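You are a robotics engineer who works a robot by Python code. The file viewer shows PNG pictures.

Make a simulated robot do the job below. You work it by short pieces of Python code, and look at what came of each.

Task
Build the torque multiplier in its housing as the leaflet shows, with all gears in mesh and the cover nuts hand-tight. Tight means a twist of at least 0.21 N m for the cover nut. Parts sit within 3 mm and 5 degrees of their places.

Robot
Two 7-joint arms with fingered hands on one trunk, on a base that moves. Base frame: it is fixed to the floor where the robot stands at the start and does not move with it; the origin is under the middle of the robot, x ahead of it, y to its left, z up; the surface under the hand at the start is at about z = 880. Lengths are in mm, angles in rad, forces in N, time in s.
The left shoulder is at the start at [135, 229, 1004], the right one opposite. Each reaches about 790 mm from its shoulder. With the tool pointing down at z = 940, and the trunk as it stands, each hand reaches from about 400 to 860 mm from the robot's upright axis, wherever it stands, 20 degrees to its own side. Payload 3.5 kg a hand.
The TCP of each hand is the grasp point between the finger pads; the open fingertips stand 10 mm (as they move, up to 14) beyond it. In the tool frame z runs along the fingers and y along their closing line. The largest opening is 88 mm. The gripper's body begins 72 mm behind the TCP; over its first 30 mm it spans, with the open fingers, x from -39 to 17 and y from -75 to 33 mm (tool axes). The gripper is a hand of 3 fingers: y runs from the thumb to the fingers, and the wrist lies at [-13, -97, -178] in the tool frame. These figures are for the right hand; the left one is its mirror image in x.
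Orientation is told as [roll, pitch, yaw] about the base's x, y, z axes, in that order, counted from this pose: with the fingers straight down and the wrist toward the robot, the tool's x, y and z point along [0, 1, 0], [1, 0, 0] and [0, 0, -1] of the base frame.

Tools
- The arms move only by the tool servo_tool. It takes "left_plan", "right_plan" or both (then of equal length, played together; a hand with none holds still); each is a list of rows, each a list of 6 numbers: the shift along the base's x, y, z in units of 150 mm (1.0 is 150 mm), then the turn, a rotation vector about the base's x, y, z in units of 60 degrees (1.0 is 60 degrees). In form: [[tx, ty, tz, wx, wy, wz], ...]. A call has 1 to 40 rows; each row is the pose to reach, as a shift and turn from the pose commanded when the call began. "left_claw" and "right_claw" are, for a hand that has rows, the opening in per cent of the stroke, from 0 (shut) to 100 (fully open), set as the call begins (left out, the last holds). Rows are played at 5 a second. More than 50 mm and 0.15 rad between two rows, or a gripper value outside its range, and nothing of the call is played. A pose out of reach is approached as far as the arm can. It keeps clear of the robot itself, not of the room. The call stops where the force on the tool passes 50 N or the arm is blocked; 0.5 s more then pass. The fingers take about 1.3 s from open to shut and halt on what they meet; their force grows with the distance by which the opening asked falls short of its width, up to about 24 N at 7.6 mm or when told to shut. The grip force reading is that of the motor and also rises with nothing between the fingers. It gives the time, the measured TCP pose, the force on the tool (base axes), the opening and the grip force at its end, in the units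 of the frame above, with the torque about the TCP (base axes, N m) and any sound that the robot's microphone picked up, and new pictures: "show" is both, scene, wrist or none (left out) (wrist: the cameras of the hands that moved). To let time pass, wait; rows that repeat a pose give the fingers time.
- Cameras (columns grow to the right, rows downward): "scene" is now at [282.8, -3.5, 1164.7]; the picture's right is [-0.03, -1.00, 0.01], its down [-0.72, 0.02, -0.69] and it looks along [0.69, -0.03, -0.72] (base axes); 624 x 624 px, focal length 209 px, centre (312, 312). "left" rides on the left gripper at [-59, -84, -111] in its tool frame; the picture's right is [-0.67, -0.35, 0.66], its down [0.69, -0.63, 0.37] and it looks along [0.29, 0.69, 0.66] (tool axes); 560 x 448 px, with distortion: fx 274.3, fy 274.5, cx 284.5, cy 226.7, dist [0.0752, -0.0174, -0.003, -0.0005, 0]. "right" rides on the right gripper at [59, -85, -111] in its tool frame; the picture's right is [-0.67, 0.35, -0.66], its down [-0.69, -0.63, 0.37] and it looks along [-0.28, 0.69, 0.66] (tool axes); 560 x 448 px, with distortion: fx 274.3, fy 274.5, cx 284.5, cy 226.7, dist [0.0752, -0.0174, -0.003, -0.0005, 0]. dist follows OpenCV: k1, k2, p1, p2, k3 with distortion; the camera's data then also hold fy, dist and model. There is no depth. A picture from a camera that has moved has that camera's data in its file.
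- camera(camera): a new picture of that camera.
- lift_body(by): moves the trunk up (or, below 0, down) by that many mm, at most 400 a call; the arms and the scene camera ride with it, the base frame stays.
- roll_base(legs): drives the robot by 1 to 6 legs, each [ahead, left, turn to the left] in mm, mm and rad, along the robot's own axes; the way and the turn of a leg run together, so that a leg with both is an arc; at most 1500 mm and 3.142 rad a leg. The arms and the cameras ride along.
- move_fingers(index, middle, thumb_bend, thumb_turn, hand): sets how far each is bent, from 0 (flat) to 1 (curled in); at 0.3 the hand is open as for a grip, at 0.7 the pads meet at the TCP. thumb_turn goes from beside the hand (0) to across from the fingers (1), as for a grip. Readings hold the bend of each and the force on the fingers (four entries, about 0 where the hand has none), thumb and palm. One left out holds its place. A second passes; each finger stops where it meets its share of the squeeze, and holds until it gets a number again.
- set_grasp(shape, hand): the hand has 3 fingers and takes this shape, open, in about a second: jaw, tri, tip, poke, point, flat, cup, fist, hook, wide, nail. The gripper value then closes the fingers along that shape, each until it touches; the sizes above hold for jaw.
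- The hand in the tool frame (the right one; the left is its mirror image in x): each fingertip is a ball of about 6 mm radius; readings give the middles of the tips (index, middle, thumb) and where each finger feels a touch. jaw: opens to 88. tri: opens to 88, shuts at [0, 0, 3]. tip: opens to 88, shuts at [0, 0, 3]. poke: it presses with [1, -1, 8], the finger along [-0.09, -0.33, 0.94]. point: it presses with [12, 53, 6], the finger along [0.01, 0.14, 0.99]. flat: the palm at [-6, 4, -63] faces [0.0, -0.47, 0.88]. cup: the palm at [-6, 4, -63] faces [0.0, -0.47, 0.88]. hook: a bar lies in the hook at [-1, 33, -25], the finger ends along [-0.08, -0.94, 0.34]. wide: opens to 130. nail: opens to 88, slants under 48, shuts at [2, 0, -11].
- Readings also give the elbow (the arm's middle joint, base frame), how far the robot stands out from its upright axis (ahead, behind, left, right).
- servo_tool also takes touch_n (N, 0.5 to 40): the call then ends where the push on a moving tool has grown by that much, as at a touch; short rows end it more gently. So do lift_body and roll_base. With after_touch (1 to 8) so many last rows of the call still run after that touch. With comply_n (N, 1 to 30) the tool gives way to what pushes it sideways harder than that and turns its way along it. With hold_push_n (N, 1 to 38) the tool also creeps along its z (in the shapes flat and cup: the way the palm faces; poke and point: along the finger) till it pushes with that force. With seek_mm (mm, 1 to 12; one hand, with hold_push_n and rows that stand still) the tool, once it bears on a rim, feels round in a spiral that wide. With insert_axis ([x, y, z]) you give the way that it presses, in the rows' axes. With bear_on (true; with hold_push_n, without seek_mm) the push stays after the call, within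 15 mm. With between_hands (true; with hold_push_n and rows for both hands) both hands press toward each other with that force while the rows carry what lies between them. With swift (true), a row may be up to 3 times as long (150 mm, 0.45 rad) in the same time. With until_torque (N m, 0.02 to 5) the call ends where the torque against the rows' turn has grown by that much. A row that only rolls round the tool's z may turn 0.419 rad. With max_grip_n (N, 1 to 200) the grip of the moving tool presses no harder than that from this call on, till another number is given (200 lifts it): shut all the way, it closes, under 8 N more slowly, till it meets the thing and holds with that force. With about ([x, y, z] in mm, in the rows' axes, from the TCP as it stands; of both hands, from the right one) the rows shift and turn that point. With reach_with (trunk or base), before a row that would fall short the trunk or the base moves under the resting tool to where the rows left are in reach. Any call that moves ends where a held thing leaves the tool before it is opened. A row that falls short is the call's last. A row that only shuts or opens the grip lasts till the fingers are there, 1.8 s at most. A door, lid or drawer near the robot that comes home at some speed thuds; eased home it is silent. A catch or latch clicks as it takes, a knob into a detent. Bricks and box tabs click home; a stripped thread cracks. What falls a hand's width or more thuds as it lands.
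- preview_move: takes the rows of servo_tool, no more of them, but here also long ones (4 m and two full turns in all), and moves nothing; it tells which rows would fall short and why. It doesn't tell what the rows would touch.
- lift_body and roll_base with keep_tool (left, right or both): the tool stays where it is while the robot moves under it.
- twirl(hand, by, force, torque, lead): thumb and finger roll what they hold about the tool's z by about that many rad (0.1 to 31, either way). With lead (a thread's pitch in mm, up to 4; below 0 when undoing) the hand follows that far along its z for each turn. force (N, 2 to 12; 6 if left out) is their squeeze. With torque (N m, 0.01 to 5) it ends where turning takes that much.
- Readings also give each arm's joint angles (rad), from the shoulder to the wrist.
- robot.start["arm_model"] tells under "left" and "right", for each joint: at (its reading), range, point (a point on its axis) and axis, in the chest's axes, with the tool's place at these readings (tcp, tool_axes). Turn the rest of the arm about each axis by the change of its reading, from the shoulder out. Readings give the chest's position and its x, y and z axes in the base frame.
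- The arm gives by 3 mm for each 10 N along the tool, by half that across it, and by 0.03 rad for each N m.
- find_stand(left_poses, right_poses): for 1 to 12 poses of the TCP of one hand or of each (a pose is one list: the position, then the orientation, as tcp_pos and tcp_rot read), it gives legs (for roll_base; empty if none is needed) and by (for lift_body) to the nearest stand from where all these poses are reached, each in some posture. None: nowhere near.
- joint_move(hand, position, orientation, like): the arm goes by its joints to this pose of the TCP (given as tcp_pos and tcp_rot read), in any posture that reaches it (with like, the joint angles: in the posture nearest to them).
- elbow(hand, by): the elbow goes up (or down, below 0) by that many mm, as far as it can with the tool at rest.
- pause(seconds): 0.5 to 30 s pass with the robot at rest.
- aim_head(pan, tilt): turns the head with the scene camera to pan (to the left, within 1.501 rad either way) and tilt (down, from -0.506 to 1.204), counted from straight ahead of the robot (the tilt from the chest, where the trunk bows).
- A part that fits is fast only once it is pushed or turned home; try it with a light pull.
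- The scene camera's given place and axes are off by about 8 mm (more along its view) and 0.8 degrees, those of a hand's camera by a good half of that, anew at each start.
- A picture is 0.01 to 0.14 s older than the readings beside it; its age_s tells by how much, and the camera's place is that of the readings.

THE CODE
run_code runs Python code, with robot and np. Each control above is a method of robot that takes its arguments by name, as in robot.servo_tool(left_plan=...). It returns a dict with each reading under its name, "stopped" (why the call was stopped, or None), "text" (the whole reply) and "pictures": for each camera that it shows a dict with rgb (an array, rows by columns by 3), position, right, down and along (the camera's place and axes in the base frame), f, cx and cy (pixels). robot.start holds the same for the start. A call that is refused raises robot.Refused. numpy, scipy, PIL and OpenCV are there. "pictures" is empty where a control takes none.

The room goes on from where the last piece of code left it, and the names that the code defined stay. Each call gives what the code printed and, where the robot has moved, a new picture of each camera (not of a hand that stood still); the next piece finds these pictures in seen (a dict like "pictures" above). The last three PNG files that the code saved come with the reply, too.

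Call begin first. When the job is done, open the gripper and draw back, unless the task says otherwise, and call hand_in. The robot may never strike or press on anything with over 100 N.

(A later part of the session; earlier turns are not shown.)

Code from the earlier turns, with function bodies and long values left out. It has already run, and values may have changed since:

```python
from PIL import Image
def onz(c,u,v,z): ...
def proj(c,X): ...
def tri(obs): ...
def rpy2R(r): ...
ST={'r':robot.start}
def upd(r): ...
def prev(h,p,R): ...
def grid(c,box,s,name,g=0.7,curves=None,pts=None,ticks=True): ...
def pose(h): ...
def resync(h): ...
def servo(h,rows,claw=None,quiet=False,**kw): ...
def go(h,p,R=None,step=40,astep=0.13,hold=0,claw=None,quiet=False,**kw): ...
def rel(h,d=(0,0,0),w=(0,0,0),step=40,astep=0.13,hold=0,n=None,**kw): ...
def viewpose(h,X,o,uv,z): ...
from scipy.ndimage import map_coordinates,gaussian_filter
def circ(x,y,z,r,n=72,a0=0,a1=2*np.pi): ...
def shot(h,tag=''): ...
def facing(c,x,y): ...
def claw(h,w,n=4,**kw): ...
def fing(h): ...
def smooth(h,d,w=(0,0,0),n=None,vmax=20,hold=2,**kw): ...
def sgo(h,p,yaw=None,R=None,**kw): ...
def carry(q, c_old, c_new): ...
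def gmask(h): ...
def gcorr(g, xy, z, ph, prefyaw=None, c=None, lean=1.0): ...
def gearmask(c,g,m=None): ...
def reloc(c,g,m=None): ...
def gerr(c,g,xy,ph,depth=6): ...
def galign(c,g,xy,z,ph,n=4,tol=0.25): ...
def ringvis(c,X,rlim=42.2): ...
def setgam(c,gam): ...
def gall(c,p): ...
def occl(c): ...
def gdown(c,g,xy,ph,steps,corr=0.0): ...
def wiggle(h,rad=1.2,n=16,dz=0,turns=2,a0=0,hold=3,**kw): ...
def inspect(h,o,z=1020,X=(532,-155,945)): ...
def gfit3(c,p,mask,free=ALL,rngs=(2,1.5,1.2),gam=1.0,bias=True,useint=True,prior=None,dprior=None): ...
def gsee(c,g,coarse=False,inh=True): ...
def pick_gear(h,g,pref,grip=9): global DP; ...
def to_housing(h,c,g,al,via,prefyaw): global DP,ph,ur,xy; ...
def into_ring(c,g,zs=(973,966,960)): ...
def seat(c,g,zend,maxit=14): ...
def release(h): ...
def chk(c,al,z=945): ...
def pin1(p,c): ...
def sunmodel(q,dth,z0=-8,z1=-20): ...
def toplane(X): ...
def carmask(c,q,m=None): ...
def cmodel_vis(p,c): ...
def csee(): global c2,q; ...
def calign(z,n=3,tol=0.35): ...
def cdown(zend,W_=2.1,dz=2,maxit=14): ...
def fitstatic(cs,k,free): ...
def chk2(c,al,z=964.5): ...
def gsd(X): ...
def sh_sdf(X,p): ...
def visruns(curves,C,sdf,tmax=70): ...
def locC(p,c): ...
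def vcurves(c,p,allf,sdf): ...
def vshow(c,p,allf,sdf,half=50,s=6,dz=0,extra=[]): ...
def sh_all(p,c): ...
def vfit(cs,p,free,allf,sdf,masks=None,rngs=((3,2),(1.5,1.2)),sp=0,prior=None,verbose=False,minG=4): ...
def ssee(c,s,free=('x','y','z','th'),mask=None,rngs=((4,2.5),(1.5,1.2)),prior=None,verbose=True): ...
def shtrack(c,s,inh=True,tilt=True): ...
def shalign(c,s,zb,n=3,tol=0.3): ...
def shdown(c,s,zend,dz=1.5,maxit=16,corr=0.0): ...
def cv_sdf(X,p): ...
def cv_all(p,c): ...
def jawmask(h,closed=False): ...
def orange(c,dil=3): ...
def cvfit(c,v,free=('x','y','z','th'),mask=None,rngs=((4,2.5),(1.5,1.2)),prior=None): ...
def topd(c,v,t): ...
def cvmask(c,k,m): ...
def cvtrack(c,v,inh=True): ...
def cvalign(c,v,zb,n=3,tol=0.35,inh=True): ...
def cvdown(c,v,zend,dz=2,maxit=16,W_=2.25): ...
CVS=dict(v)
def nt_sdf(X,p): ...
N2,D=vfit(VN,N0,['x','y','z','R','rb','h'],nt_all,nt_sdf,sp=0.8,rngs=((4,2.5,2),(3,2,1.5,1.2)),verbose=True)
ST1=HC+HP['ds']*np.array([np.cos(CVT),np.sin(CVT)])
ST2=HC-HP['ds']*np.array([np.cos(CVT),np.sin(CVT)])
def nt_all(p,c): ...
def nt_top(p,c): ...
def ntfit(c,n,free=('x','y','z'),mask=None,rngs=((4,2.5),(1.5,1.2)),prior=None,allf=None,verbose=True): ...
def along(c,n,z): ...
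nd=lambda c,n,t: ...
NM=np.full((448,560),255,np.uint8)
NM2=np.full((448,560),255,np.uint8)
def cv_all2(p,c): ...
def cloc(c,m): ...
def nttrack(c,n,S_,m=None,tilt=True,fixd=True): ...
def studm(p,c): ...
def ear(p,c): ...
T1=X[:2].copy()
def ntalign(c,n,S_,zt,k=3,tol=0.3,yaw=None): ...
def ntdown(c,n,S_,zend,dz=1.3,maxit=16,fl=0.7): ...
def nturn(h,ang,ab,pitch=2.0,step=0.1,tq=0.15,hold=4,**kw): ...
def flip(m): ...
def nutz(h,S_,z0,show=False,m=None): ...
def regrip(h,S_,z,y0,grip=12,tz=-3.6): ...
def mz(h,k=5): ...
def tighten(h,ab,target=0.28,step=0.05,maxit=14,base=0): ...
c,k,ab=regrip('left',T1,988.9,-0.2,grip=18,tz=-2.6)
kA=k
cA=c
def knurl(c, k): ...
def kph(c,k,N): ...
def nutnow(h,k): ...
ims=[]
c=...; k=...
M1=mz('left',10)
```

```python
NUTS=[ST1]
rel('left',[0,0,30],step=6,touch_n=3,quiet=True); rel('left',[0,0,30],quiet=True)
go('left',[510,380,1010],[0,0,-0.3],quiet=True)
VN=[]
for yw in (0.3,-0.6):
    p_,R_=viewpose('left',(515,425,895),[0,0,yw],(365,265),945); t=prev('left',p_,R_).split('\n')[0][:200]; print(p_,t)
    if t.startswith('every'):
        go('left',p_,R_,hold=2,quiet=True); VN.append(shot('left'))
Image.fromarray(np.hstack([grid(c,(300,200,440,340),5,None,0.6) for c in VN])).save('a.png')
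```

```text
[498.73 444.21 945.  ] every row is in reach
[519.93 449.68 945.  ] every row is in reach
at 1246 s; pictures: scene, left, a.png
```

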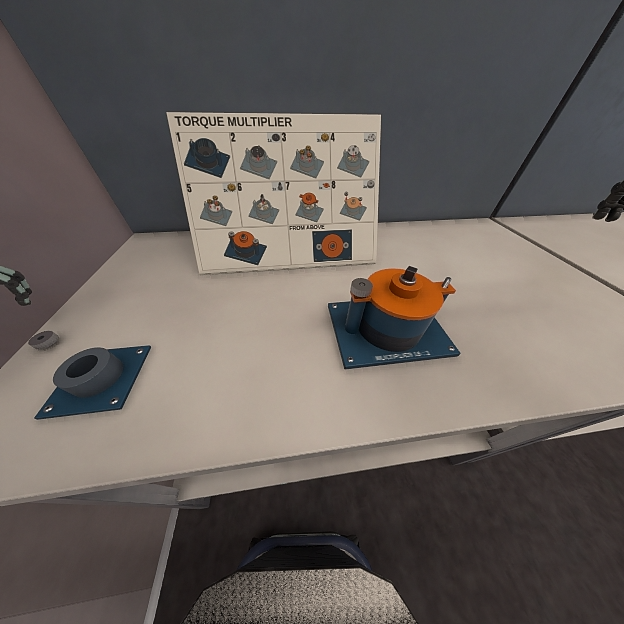

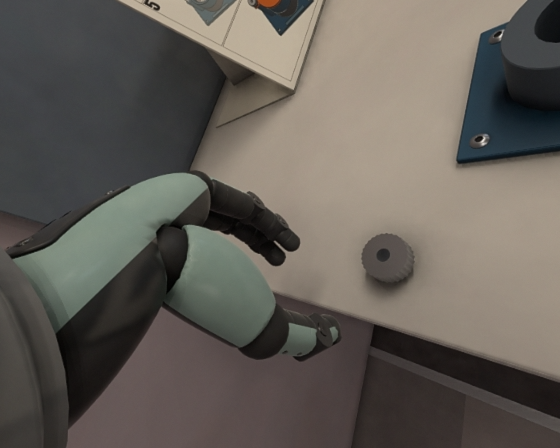

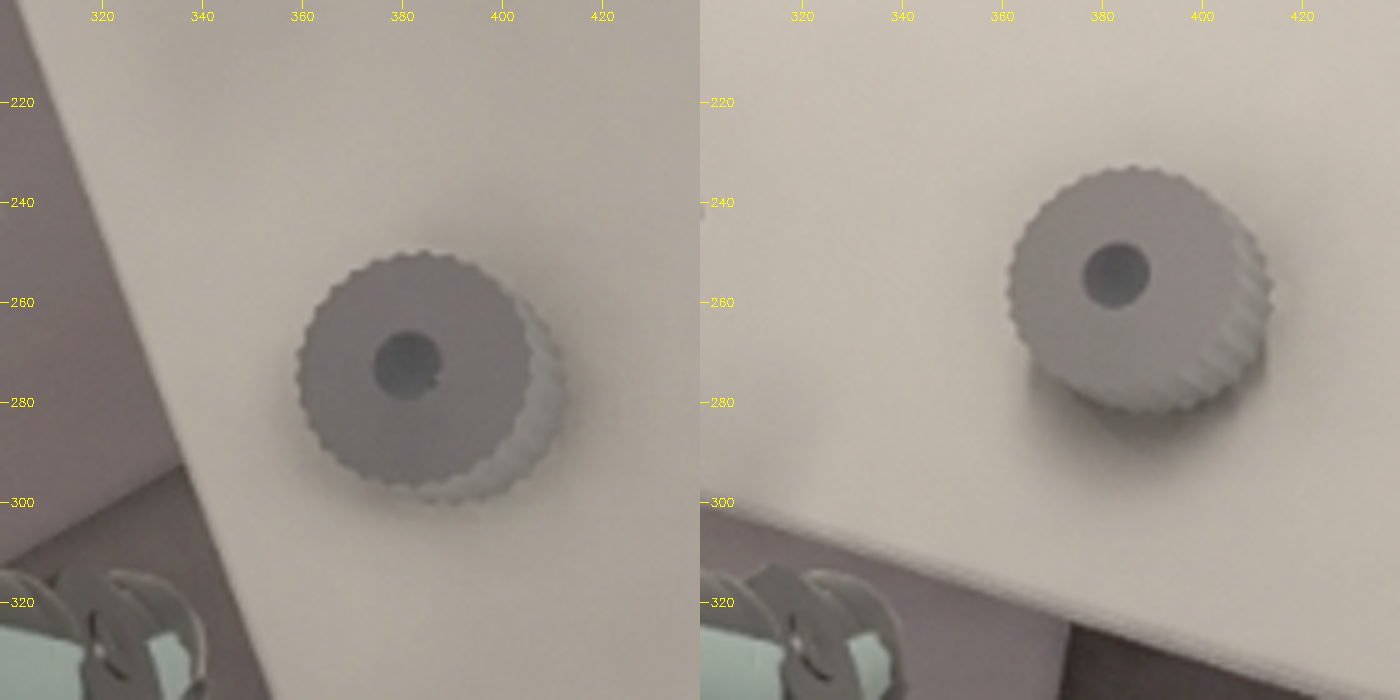

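```python
X,e=tri([(VN[0],381.2,272.7),(VN[1],382.7,254.5)]); print(X,e)
n=dict(N2,x=X[0],y=X[1],z=X[2],R=14.75,rb=4.25,h=11.3,tx=0,ty=0); n=along(VN[1],n,895.7)
R=rpy2R([0,0,0.0]); go('left',np.r_[n['x'],n['y']+1,935],R,step=20,quiet=True); go('left',np.r_[n['x'],n['y'],914],R,step=8,hold=2,quiet=True,touch_n=4)
c=shot('left'); n=ntfit(c,n,('x','y'),mask=gmask('left'))
tt=[-0.3,-0.8,-4.0]
d=nd(c,n,tt); rel('left',[d[0],d[1],0],hold=1,quiet=True); rel('left',[0,0,d[2]+2],step=6,hold=2,touch_n=3,quiet=True)
c=shot('left'); n=ntfit(c,n,('x','y'),mask=NM); rel('left',nd(c,n,tt),hold=2,touch_n=3,quiet=True); c=shot('left'); n=ntfit(c,n,('x','y'),mask=NM); fing('left')
a=vshow(c,n,nt_all,nt_sdf,dz=0,s=7,half=55)
claw('left',0,10,max_grip_n=10); upd(robot.pause(seconds=1)); fing('left'); c=shot('left'); n=ntfit(c,n,('x','y'),mask=NM2); print(np.linalg.norm(np.array([n['x'],n['y'],n['z']])-c['position']))
Image.fromarray(np.hstack([a,vshow(c,n,nt_all,nt_sdf,dz=0,s=7,half=55)])).save('a.png')
```

```text
[506.23 414.38 893.62] [array([0.05, 0.07]), array([-0.08, -0.01])]
  nut sc 58 [505.48 414.82 895.7 ] tilt [0. 0.] top in tool [-0.15  0.31 17.1 ]
  nut sc 67 [505.3 414.5 895.7] tilt [0. 0.] top in tool [ 0.4  -0.84 -1.4 ]
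  nut sc 65 [505.91 415.01 895.7 ] tilt [0. 0.] top in tool [-0.82 -1.48 -4.15]
  tips [[-4.4, 27.9, 3.4], [8.2, 27.6, 2.6], [1.0, -29.0, 2.2]] ff [0.1, 0.0, 0.0, 0.0, 0.1, 0.1] w 43.5 gf 0.1 meanF [-0.17, -0.18, 0.34]
  tips [[-4.4, 17.4, 2.4], [8.6, 16.3, 2.8], [-0.3, -19.4, 2.5]] ff [6.1, 2.5, 0.1, 0.1, 8.6, 0.0] w 22.9 gf 9.7 meanF [0.02, -0.1, 0.22]
  nut sc 70 [506.98 414.66 895.7 ] tilt [0. 0.] top in tool [-1.07 -0.39 -4.06]
147.5990499263433
at 1255 s; pictures: scene, left, a.png
```

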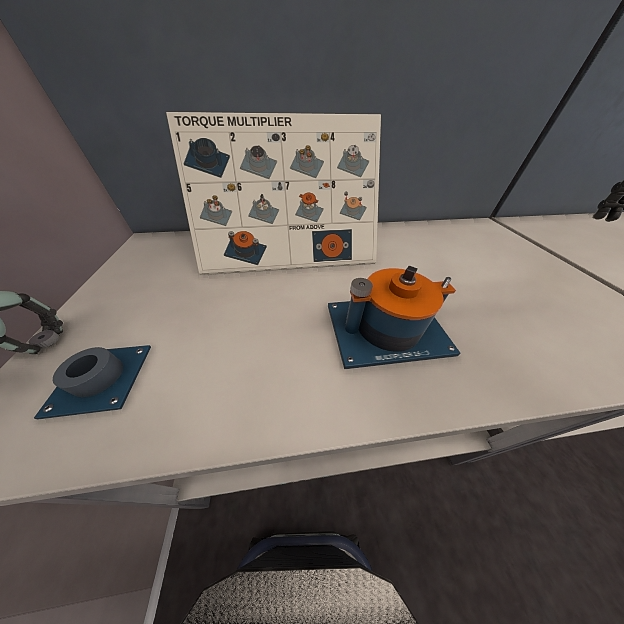

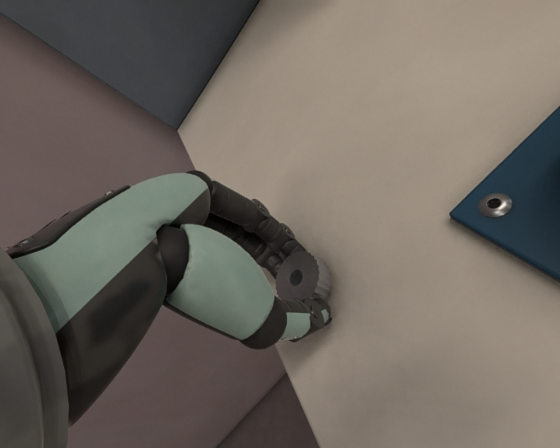

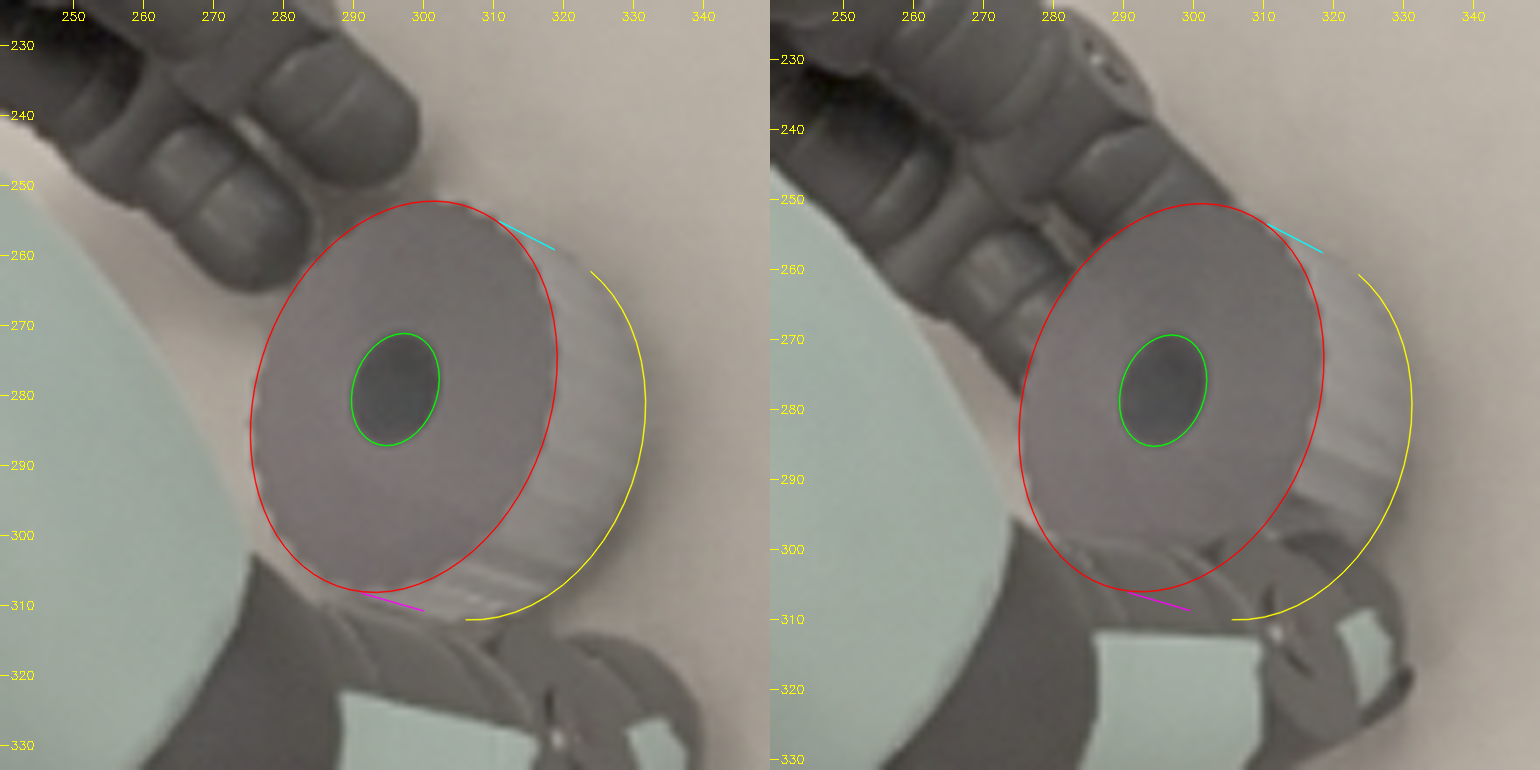

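```python
smooth('left',[0,0,10],vmax=4,hold=4,quiet=True); fing('left'); c3=shot('left'); n=ntfit(c3,carry(n,c,c3),('x','y','z','tx','ty'),mask=NM2); c=c3
smooth('left',[0,-10,150],vmax=20,quiet=True)
sgo('left',[535,-85,1052],0.1,vmax=24,quiet=True); fing('left')
r=upd(robot.roll_base(legs=[[8,-130,0]])); resync('left'); resync('right'); print(r['stopped'],r['robot x, y, heading'],pose('left')[0]); fing('left')
print([(round(float(yw),1),prev('left',[ST2[0],ST2[1],990],[0,0,yw]).startswith('every')) for yw in np.arange(0.8,-2.4,-0.3)])
sgo('left',np.r_[ST2,1033],0.3,vmax=10,hold=3,quiet=True); ND=147.0; c,n=nttrack(c,n,ST2); cS1=c
u=proj(c,[*ST2,980])[0]; grid(c,(u[0]-40,u[1]-40,u[0]+40,u[1]+40),10,'a.png',0.6,vcurves(c,CVS,cv_all,cv_sdf)+[circ(*ST2,987.7,3)])
```

```text
tips [[-4.4, 17.4, 2.4], [8.6, 16.3, 2.8], [-0.3, -19.4, 2.5]] ff [5.9, 2.5, 0.0, 0.0, 8.5, 0.0] w 23.1 gf 10.0 meanF [-0.05, 0.04, -0.56]
  nut sc 68 [507.05 414.72 905.29] tilt [1.6 0.6] top in tool [-0.9   0.13 -3.31]
  tips [[-5.1, 16.4, 3.3], [9.4, 14.7, 3.4], [-0.5, -19.1, 3.8]] ff [6.8, 2.0, 0.0, 0.1, 8.9, 0.0] w 22.8 gf 10.3 meanF [0.12, -0.06, -0.72]
None [22.1, -131.1, 0.0] [ 543.  -210.2 1051.3]
  tips [[-5.1, 16.4, 3.3], [9.4, 14.7, 3.4], [-0.5, -19.1, 3.8]] ff [6.8, 2.0, 0.1, 0.1, 8.9, 0.0] w 22.8 gf 10.3 meanF [0.12, -0.06, -0.72]
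[(0.8, True), (0.5, True), (0.2, True), (-0.1, True), (-0.4, True), (-0.7, True), (-1.0, True), (-1.3, True), (-1.6, True), (-1.9, True), (-2.2, True)]
  sc 84 74 err [-0.37 -6.86] ztop 1038.8 tilt [0.5 0.7] d 147.5 top [-1.7 -0.9 -4.2] sh [ 0.6 -1.6  1.8] F [0.19, 0.03, -0.54] M [0.03, -0.01, 0.01] ff 6.6 2.2 8.4
at 1271 s; pictures: scene, right, left, a.png
```

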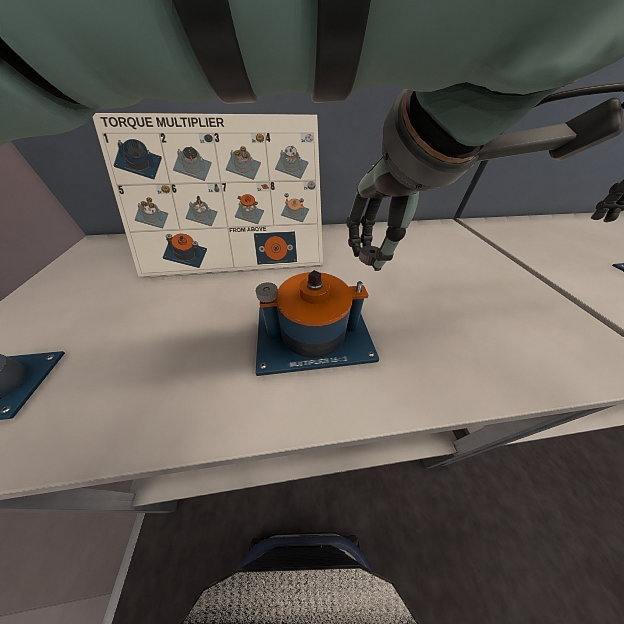

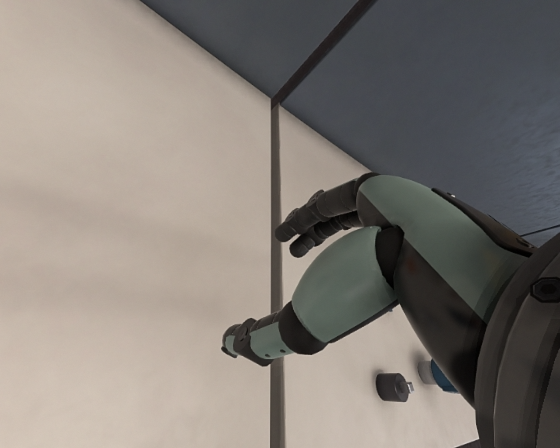

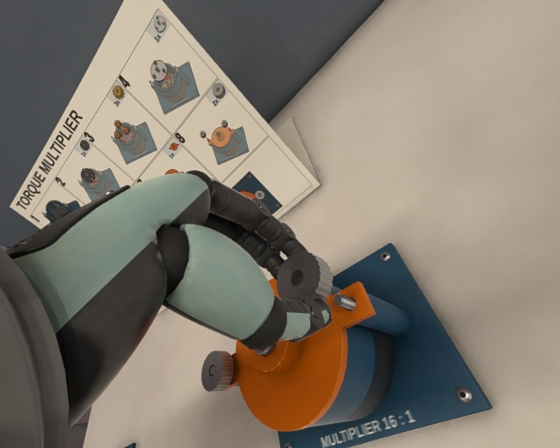

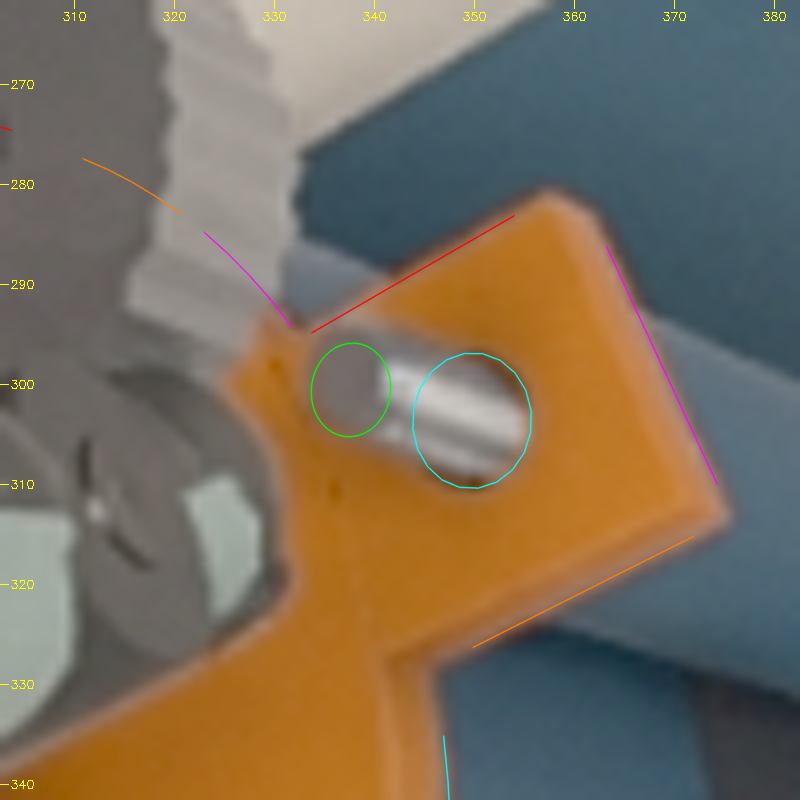

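```python
d=np.r_[ST2+[10,-8],1036]-np.array([n['x'],n['y'],n['z']]); smooth('left',d,[0,0,-1.9],vmax=15,hold=3,quiet=True); c,n=nttrack(c,n,ST2); cS2=c
u=proj(c,[*ST2,980])[0]; grid(c,(u[0]-40,u[1]-40,u[0]+40,u[1]+40),10,'a.png',0.6,vcurves(c,CVS,cv_all,cv_sdf)+[circ(*ST2,987.7,3)])
```

```text
sc 89 88 err [ 9.21 -5.65] ztop 1034.68 tilt [-0.7 -1.7] d 148.3 top [-1.9 -1.  -4. ] sh [ 0.4 -2.3 -0. ] F [0.26, -0.01, -0.4] M [0.01, -0.02, 0.02] ff 7.1 2.4 8.3
at 1278 s; pictures: scene, left, a.png
```

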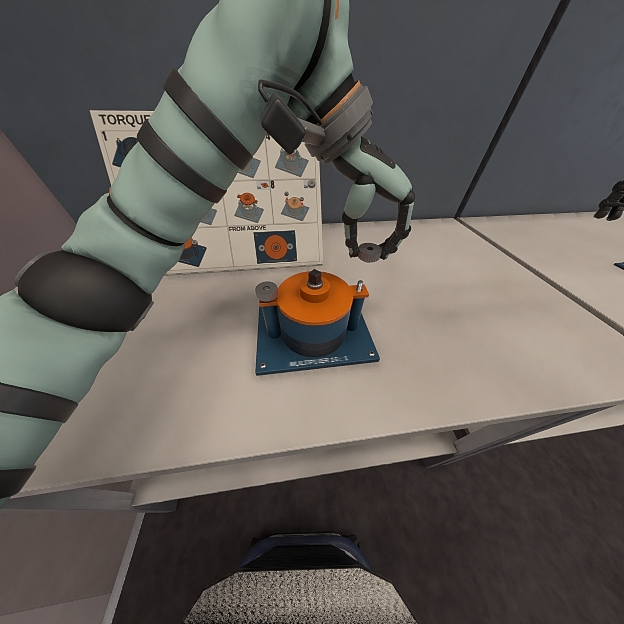

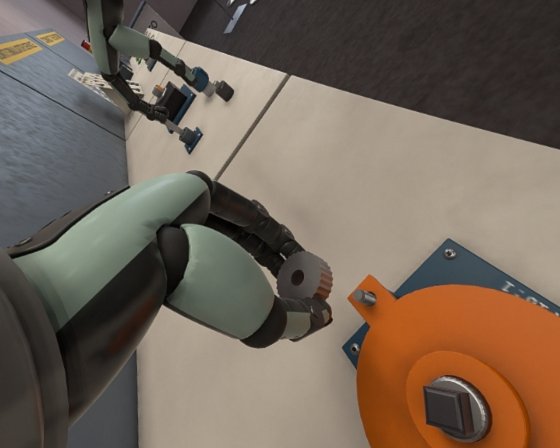

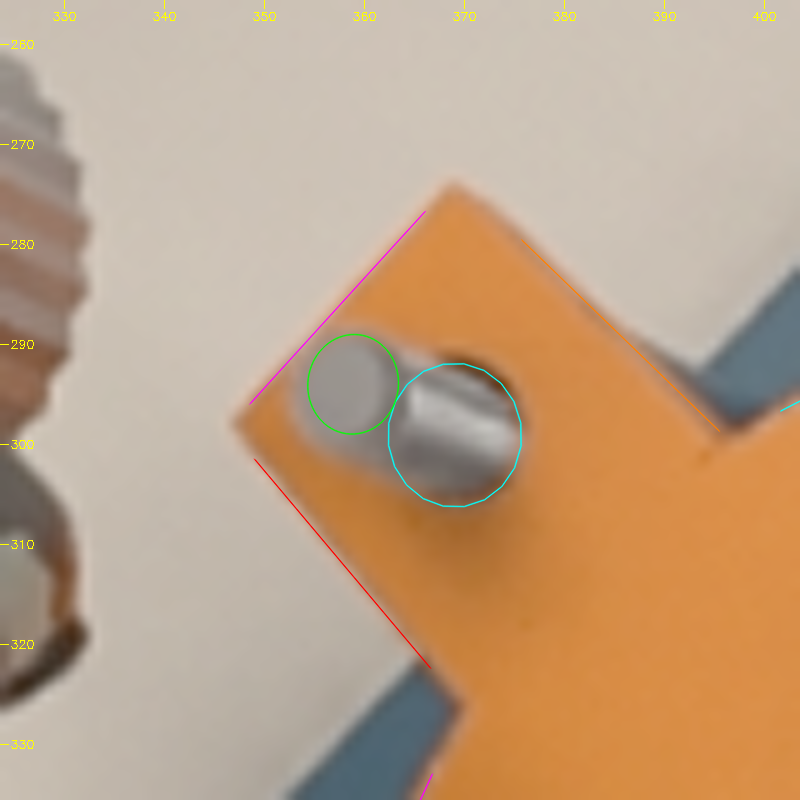

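```python
X,e=tri([(cS1,337.0,299.7),(cS2,358.2,294.3)]); print(X,e,onz(cS2,358.2,294.3,987.7),onz(cS1,337.0,299.7,987.7),ST2)
T2=(onz(cS2,358.2,294.3,987.7)[:2]*2+X[:2])/3; print(T2)
c,n=ntalign(c,n,T2,1016,k=1); c,n=ntalign(c,n,T2,1006.5,k=3)
Image.fromarray(vshow(c,n,nt_all,nt_sdf,dz=-5,s=7,half=60,extra=[circ(*T2,987.7,3)])).save('a.png')
```

```text
[ 539.67 -220.56  987.99] [array([0.03, 0.1 ]), array([-0.1 ,  0.05])] [ 539.69 -220.69  987.7 ] [ 539.86 -220.4   987.7 ] [ 539.25 -220.66]
[ 539.68 -220.65]
  sc 87 77 err [-0.16 -0.34] ztop 1016.13 tilt [0.8 0.6] d 147.9 top [-1.7 -1.  -4.1] sh [ 0.8 -1.5 -0.4] F [-0.17, 0.39, -0.66] M [-0.02, 0.04, 0.02] ff 7.1 2.1 8.5
  sc 87 76 err [0.24 0.27] ztop 1006.11 tilt [0.7 0.9] d 148.0 top [-1.3 -1.1 -4.2] sh [ 0.7 -2.1 -0.6] F [-0.1, -0.11, -0.72] M [-0.02, -0.03, 0.01] ff 6.9 2.8 8.7
  sc 87 75 err [0.23 0.07] ztop 1007.04 tilt [0.8 0.8] d 148.0 top [-1.3 -1.1 -4.2] sh [ 0.6 -1.4  0.3] F [0.12, -0.05, -0.18] M [-0.01, 0.02, -0.01] ff 6.9 2.7 8.7
at 1282 s; pictures: scene, left, a.png
```

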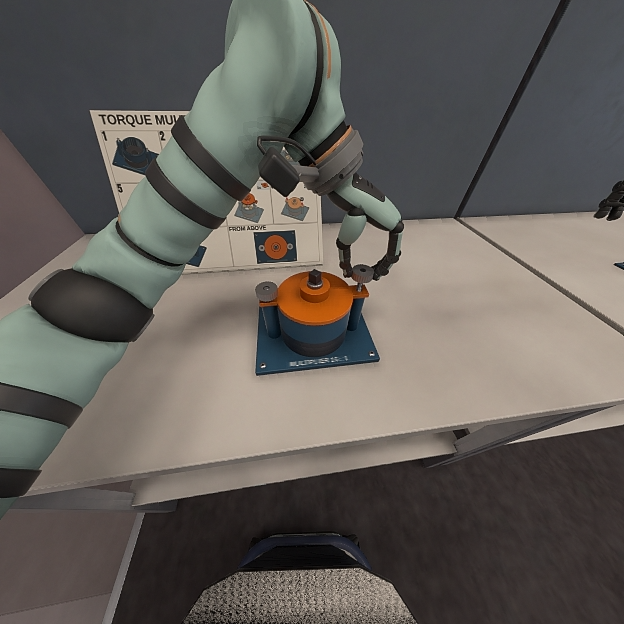

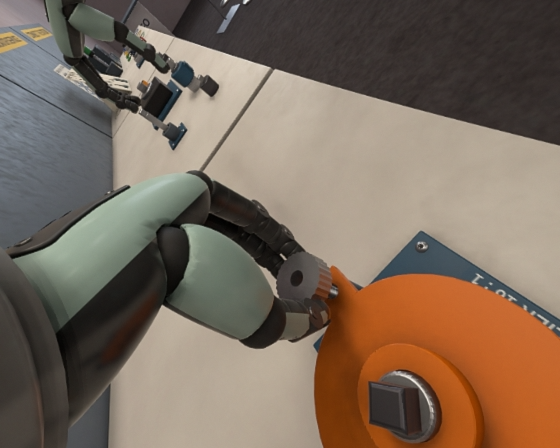

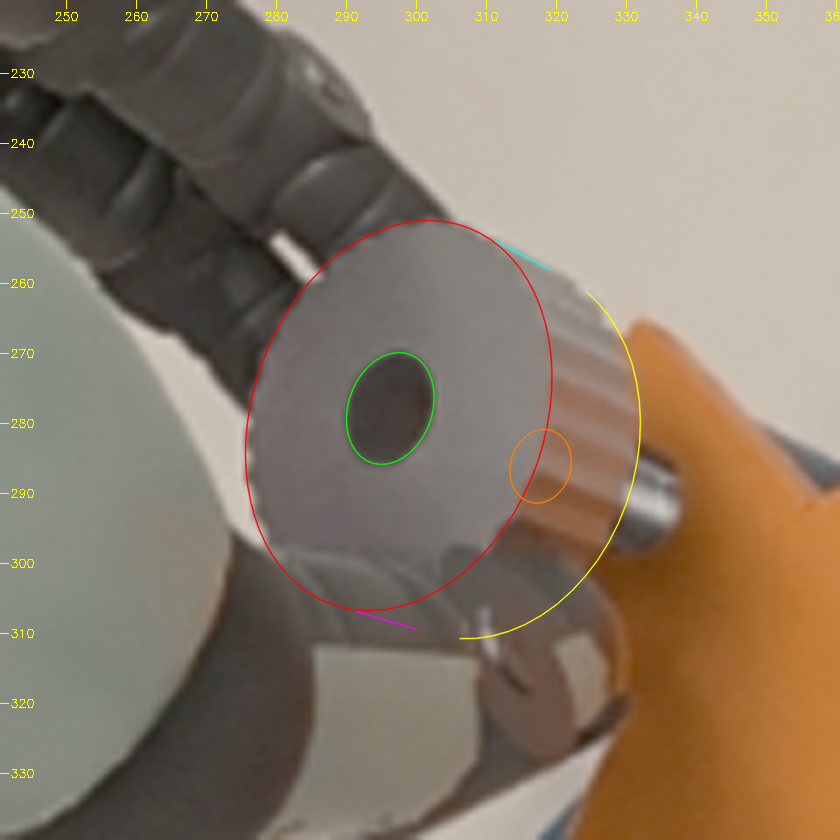

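```python
c,n=ntdown(c,n,T2,991,fl=1.0)
Image.fromarray(vshow(c,n,nt_all,nt_sdf,dz=-5,s=7,half=60,extra=[circ(*T2,987.7,3)])).save('a.png')
```

```text
sc 88 77 err [-0.23 -0.25] ztop 1005.39 tilt [0.5 0.9] d 148.3 top [-1.5 -1.  -4.2] sh [-0.2 -1.2  0.1] F [0.02, 0.12, -0.67] M [0.0, 0.01, 0.0] ff 7.0 2.5 8.8
  sc 88 73 err [-0.31  0.21] ztop 1004.22 tilt [0.4 1. ] d 148.4 top [-1.5 -1.  -4.2] sh [ 0.5 -1.6  0.3] F [-0.16, 0.2, -0.52] M [0.0, 0.01, 0.02] ff 7.0 2.4 8.7
  sc 89 69 err [ 0.27 -0.  ] ztop 1002.82 tilt [0.4 1. ] d 148.5 top [-1.5 -1.  -4.2] sh [ 0.8 -1.4  0.3] F [0.01, -0.28, -0.75] M [-0.02, -0.03, 0.01] ff 7.0 2.5 8.7
  sc 87 69 err [ 0.11 -0.22] ztop 1001.49 tilt [0.4 1. ] d 148.4 top [-1.5 -1.  -4.2] sh [ 0.4 -1.9 -0.1] F [0.41, -0.15, -0.22] M [-0.01, -0.01, 0.0] ff 6.9 2.6 8.7
  sc 88 70 err [-0.35 -0.23] ztop 1000.23 tilt [0.6 1.1] d 148.0 top [-1.5 -1.  -4.2] sh [ 0.3 -1.1  0.1] F [0.09, 0.02, -0.87] M [0.01, -0.01, -0.01] ff 7.0 2.6 8.6
  sc 87 70 err [ 0.05 -0.31] ztop 999.44 tilt [0.6 0.9] d 147.9 top [-1.5 -1.  -4.2] sh [-0.6 -1.9  0.3] F [0.3, -0.1, -0.33] M [-0.02, 0.05, -0.04] ff 7.0 2.5 8.7
  sc 89 66 err [-0.25  0.12] ztop 997.8 tilt [0.2 1.1] d 148.3 top [-1.5 -1.  -4.2] sh [ 0.2 -1.8 -0.2] F [0.0, -0.97, -0.67] M [0.0, -0.02, 0.0] ff 7.3 2.7 8.1
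  sc 87 63 err [-0.27  0.  ] ztop 995.97 tilt [1.  0.2] d 147.6 top [-1.5 -1.  -4.2] sh [ 0.6 -1.8  0.2] F [0.48, -0.07, -0.35] M [-0.01, 0.02, -0.03] ff 6.9 2.6 8.6
  sc 86 62 err [-0.12 -0.21] ztop 995.21 tilt [0.6 1.1] d 147.7 top [-1.5 -1.  -4.2] sh [ 0.6 -1.9 -0.3] F [-0.1, -0.25, -0.56] M [0.02, -0.02, 0.03] ff 6.9 2.5 8.7
  sc 85 54 err [-0.03 -0.34] ztop 993.98 tilt [-0.6  0.6] d 148.0 top [-1.4 -1.2 -4.1] sh [ 0.8 -1.9  0.2] F [1.24, 0.35, 0.16] M [-0.04, -0.04, 0.02] ff 7.0 2.7 9.0
left t 1298.0 pos [540.3, -221.2, 990.4] rot [-0.017, 0.009, -1.602] F [-0.6, -2.1, 1.5] M [-0.02, 0.03, -0.01] w 21.9 gf 10.2 stop stopped in row 6 (left hand): the force on the tool changed by as much as was asked; the commanded pose now lies on the row's line, as far along as the tool got
  sc 87 54 err [ 0.1 -0.4] ztop 993.84 tilt [-0.5  0.5] d 147.5 top [-1.6 -0.7 -4.3] sh [ 1.  -1.8 -0.2] F [-0.19, -1.61, 1.48] M [-0.02, 0.03, -0.01] ff 7.8 3.0 8.1
at 1298 s; pictures: scene, left, a.png
```

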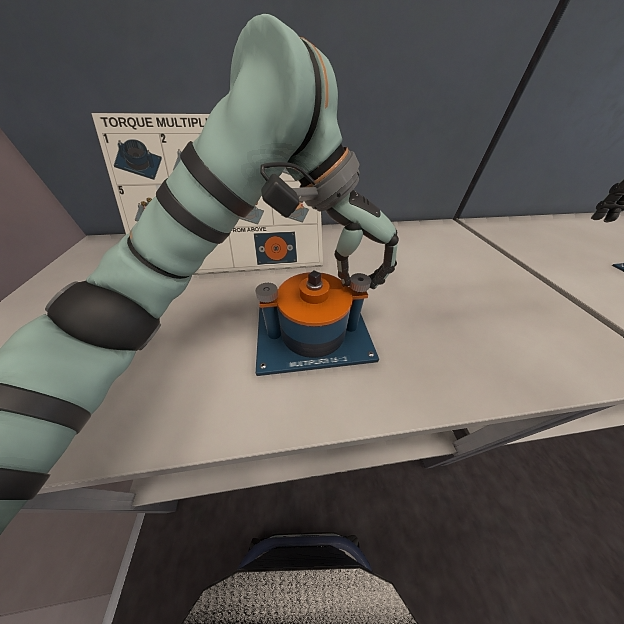

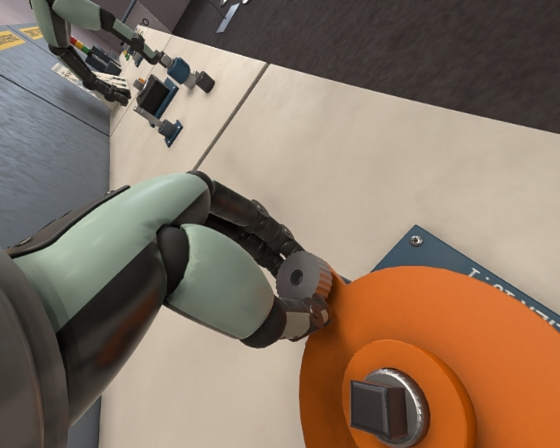

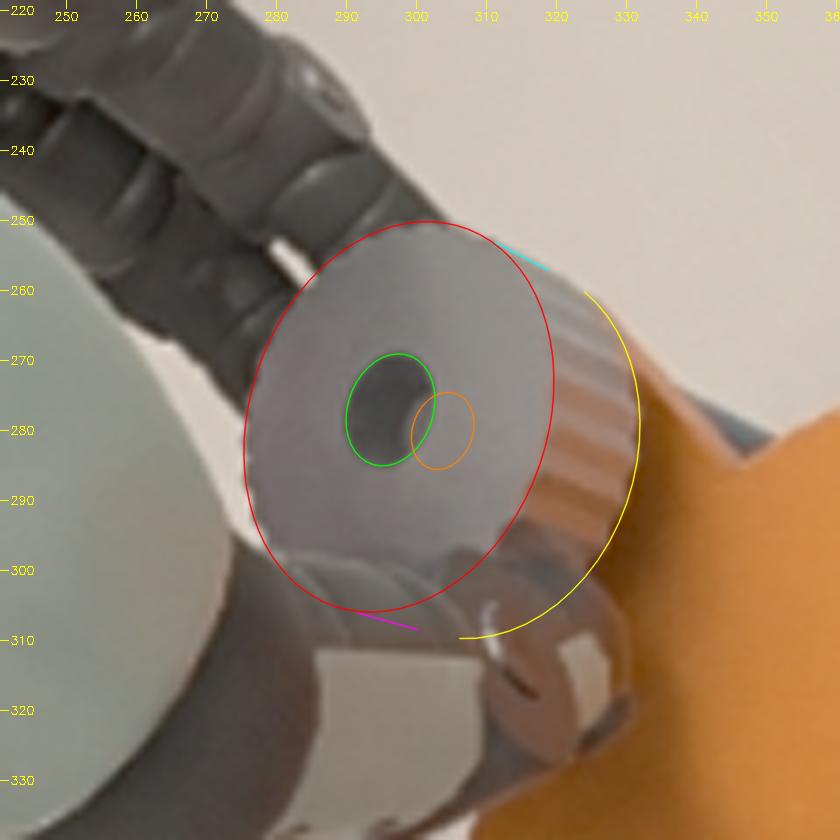

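```python
ab=c['R']@np.array([-1.2,-1.0,0]); r=nturn('left',-0.45,ab,pitch=1.25)
zn=993.8
for i in range(3):
    c,k,ab=regrip('left',T2,zn,0.5); zn=k['z']; r=nturn('left',-2.5,ab,pitch=1.25,step=0.12)
    if r['stopped']: break
    zn-=0.5
Image.fromarray(vshow(c,k,nt_all,nt_sdf,dz=-5,s=5,half=100,extra=[circ(*T2,987.7,3)]+vcurves(c,CVS,cv_all,cv_sdf))).save('a.png')
```

```text
yaw -2.048 pos [540.4, -221.7, 990.7] F [-0.22, -2.11, -0.77] [0.0, -2.2, -0.1] M [-0.01, 0.03, 0.04] ff [7.5, 2.7, 0.0, 0.1, 7.6, 0.1] []
  nut z 993.99 side err [ 0.6 -0.3] sc 88 54 tool [-0.2 -1.7 -2. ]
   grip F [-0.04, -0.35, 0.17] [7.0, 3.9, 0.0, 0.0, 10.5, 0.0] 22.4
   yaw -2.006 pos [539.9, -222.1, 988.6] F [3.13, 0.85, 0.0] [2.9, 0.4, 0.3] M [-0.03, 0.02, -0.02] ff [6.0, 4.5, 0.0, 0.0, 11.8, 0.1] []
  nut z 993.48 side err [ 0.71 -0.35] sc 85 56 tool [ 0.4 -1.  -2.2]
   grip F [0.27, 0.06, 0.09] [7.3, 3.2, 0.1, 0.0, 9.9, 0.0] 21.8
   yaw -2.001 pos [538.5, -221.6, 987.8] F [2.5, 1.22, 0.59] [2.2, 1.5, 0.7] M [-0.01, 0.02, 0.01] ff [7.9, 4.1, 0.0, 0.0, 12.5, 0.0] []
  nut z 992.88 side err [ 0.62 -0.31] sc 87 56 tool [ 0.7 -1.  -1.7]
   grip F [0.08, 0.37, 0.06] [7.2, 2.6, 0.0, 0.1, 8.8, 0.0] 22.7
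   yaw -2.007 pos [540.0, -220.4, 987.0] F [4.02, -3.29, 0.01] [3.8, -3.1, 0.3] M [0.02, 0.01, 0.04] ff [9.6, 4.7, 0.0, 0.0, 12.6, 0.1] []
at 1344 s; pictures: scene, left, a.png
```

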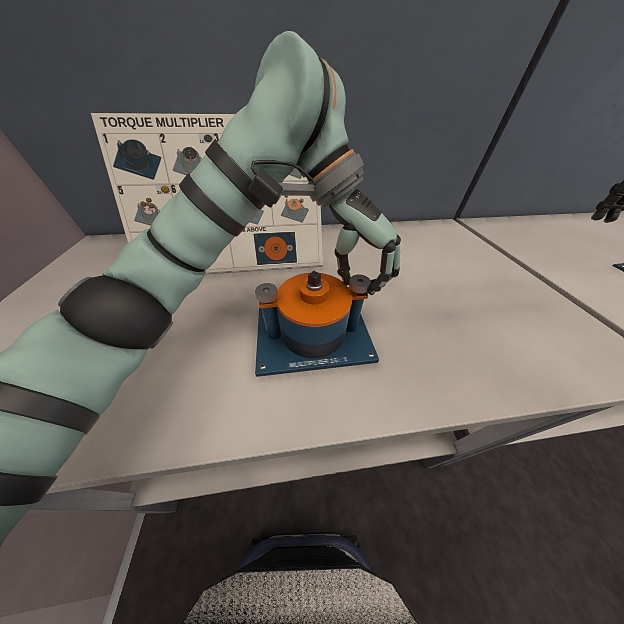

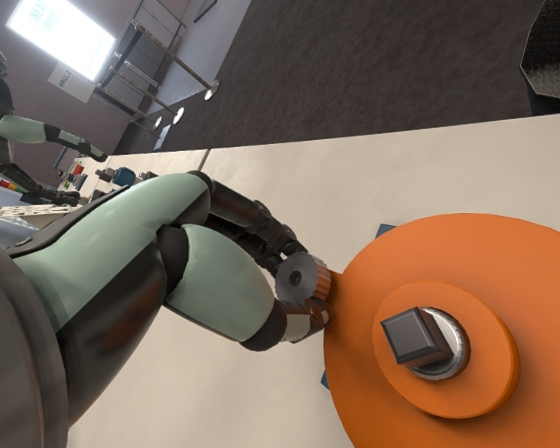

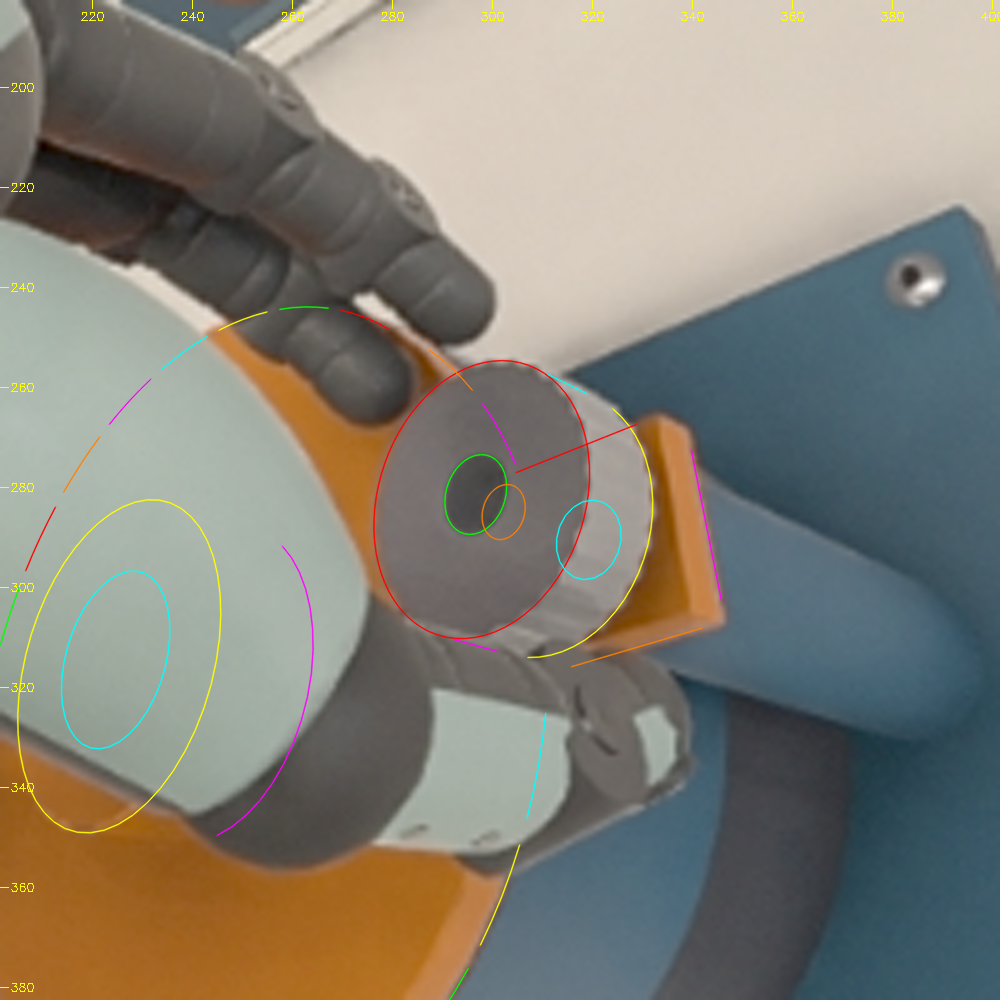

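```python
for i in range(9):
    c,k,ab=regrip('left',T2,zn,0.5,tz=-1.8); zn=k['z']; r=nturn('left',-2.5,ab,pitch=1.25,step=0.12 if zn>990.6 else 0.075,tq=0.14)
    if r['stopped']: break
    zn-=0.5
Image.fromarray(vshow(c,k,nt_all,nt_sdf,dz=-5,s=7,half=60,extra=[circ(*T2,987.7,3)])).save('a.png')
```

```text
nut z 992.44 side err [ 0.68 -0.34] sc 89 50 tool [ 0.5  0.4 -0.6]
   grip F [0.92, 0.05, 0.25] [9.0, 3.2, 0.1, 0.0, 10.7, 0.0] 21.0
   yaw -2.002 pos [539.1, -221.2, 988.8] F [-1.81, -3.5, 0.12] [-1.9, -3.4, 0.4] M [-0.05, 0.0, 0.05] ff [9.9, 4.5, 0.1, 0.0, 10.5, 0.1] []
  nut z 991.91 side err [ 0.75 -0.37] sc 90 51 tool [ 0.1 -0.6 -0.6]
   grip F [-0.95, -0.53, -0.04] [5.1, 3.7, 0.0, 0.0, 11.8, 0.0] 23.7
   yaw -1.995 pos [538.8, -220.3, 986.9] F [-2.6, 3.71, 0.03] [-2.7, 2.5, 0.6] M [-0.03, -0.01, 0.05] ff [7.1, 3.3, 0.1, 0.1, 11.8, 0.1] []
  nut z 991.45 side err [ 0.67 -0.33] sc 88 56 tool [ 1.1 -1.2 -0.6]
   grip F [0.08, 0.74, 0.16] [5.0, 2.5, 0.0, 0.0, 7.3, 0.0] 23.4
   yaw -2.008 pos [540.1, -221.3, 987.9] F [3.56, -2.44, 0.07] [2.8, -2.0, 0.2] M [0.0, 0.0, -0.05] ff [7.9, 4.7, 0.0, 0.0, 10.6, 0.0] []
  nut z 991.07 side err [ 0.67 -0.32] sc 86 55 tool [ 0.2 -0.5 -0.8]
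   grip F [0.3, 0.15, 0.23] [8.8, 3.4, 0.1, 0.1, 11.4, 0.0] 19.9
   yaw -1.992 pos [539.0, -222.0, 988.3] F [0.25, -1.09, -0.12] [0.8, -0.5, -0.2] M [-0.01, -0.02, 0.02] ff [8.7, 3.7, 0.1, 0.0, 11.6, 0.1] []
  nut z 990.54 side err [ 0.76 -0.38] sc 86 51 tool [-0.3 -1.2 -0.9]
   grip F [0.06, 0.01, 0.09] [7.9, 3.3, 0.1, 0.0, 11.5, 0.1] 21.0
   yaw -2.001 pos [539.7, -221.8, 986.9] F [-0.34, -0.31, 0.05] [-0.4, 0.3, 0.1] M [-0.01, 0.01, -0.01] ff [8.6, 3.8, 0.0, 0.0, 12.1, 0.1] []
  nut z 989.95 side err [ 0.69 -0.35] sc 84 45 tool [ 0.   0.1 -1.1]
   grip F [0.79, 0.58, -0.02] [10.2, 4.2, 0.0, 0.0, 11.8, 0.0] 20.5
   yaw -2.004 pos [538.9, -222.8, 985.9] F [1.26, -6.0, 0.94] [2.6, -6.6, 0.0] M [-0.02, -0.01, 0.04] ff [10.6, 4.1, 0.0, 0.0, 10.6, 0.1] []
  nut z 989.45 side err [ 0.82 -0.4 ] sc 89 47 tool [-0.7 -2.8 -0.3]
   grip F [-0.03, 0.11, -0.01] [6.1, 1.9, 0.1, 0.0, 8.3, 0.0] 22.6
left t 1457.0 pos [539.6, -221.5, 986.2] rot [-0.005, 0.005, -1.994] F [3.1, -3.2, 0.0] M [-0.06, -0.01, 0.18] w 20.5 gf 11.6 stop stopped in row 36 (left hand): the torque grew by the amount asked; the commanded pose is now the measured one
   yaw -1.994 pos [539.6, -221.5, 986.2] F [1.98, -0.8, 0.83] [3.1, -3.2, 0.0] M [-0.06, -0.01, 0.18] ff [9.4, 4.0, 0.1, 0.0, 10.3, 0.0] []
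at 1457 s; pictures: scene, a.png
```

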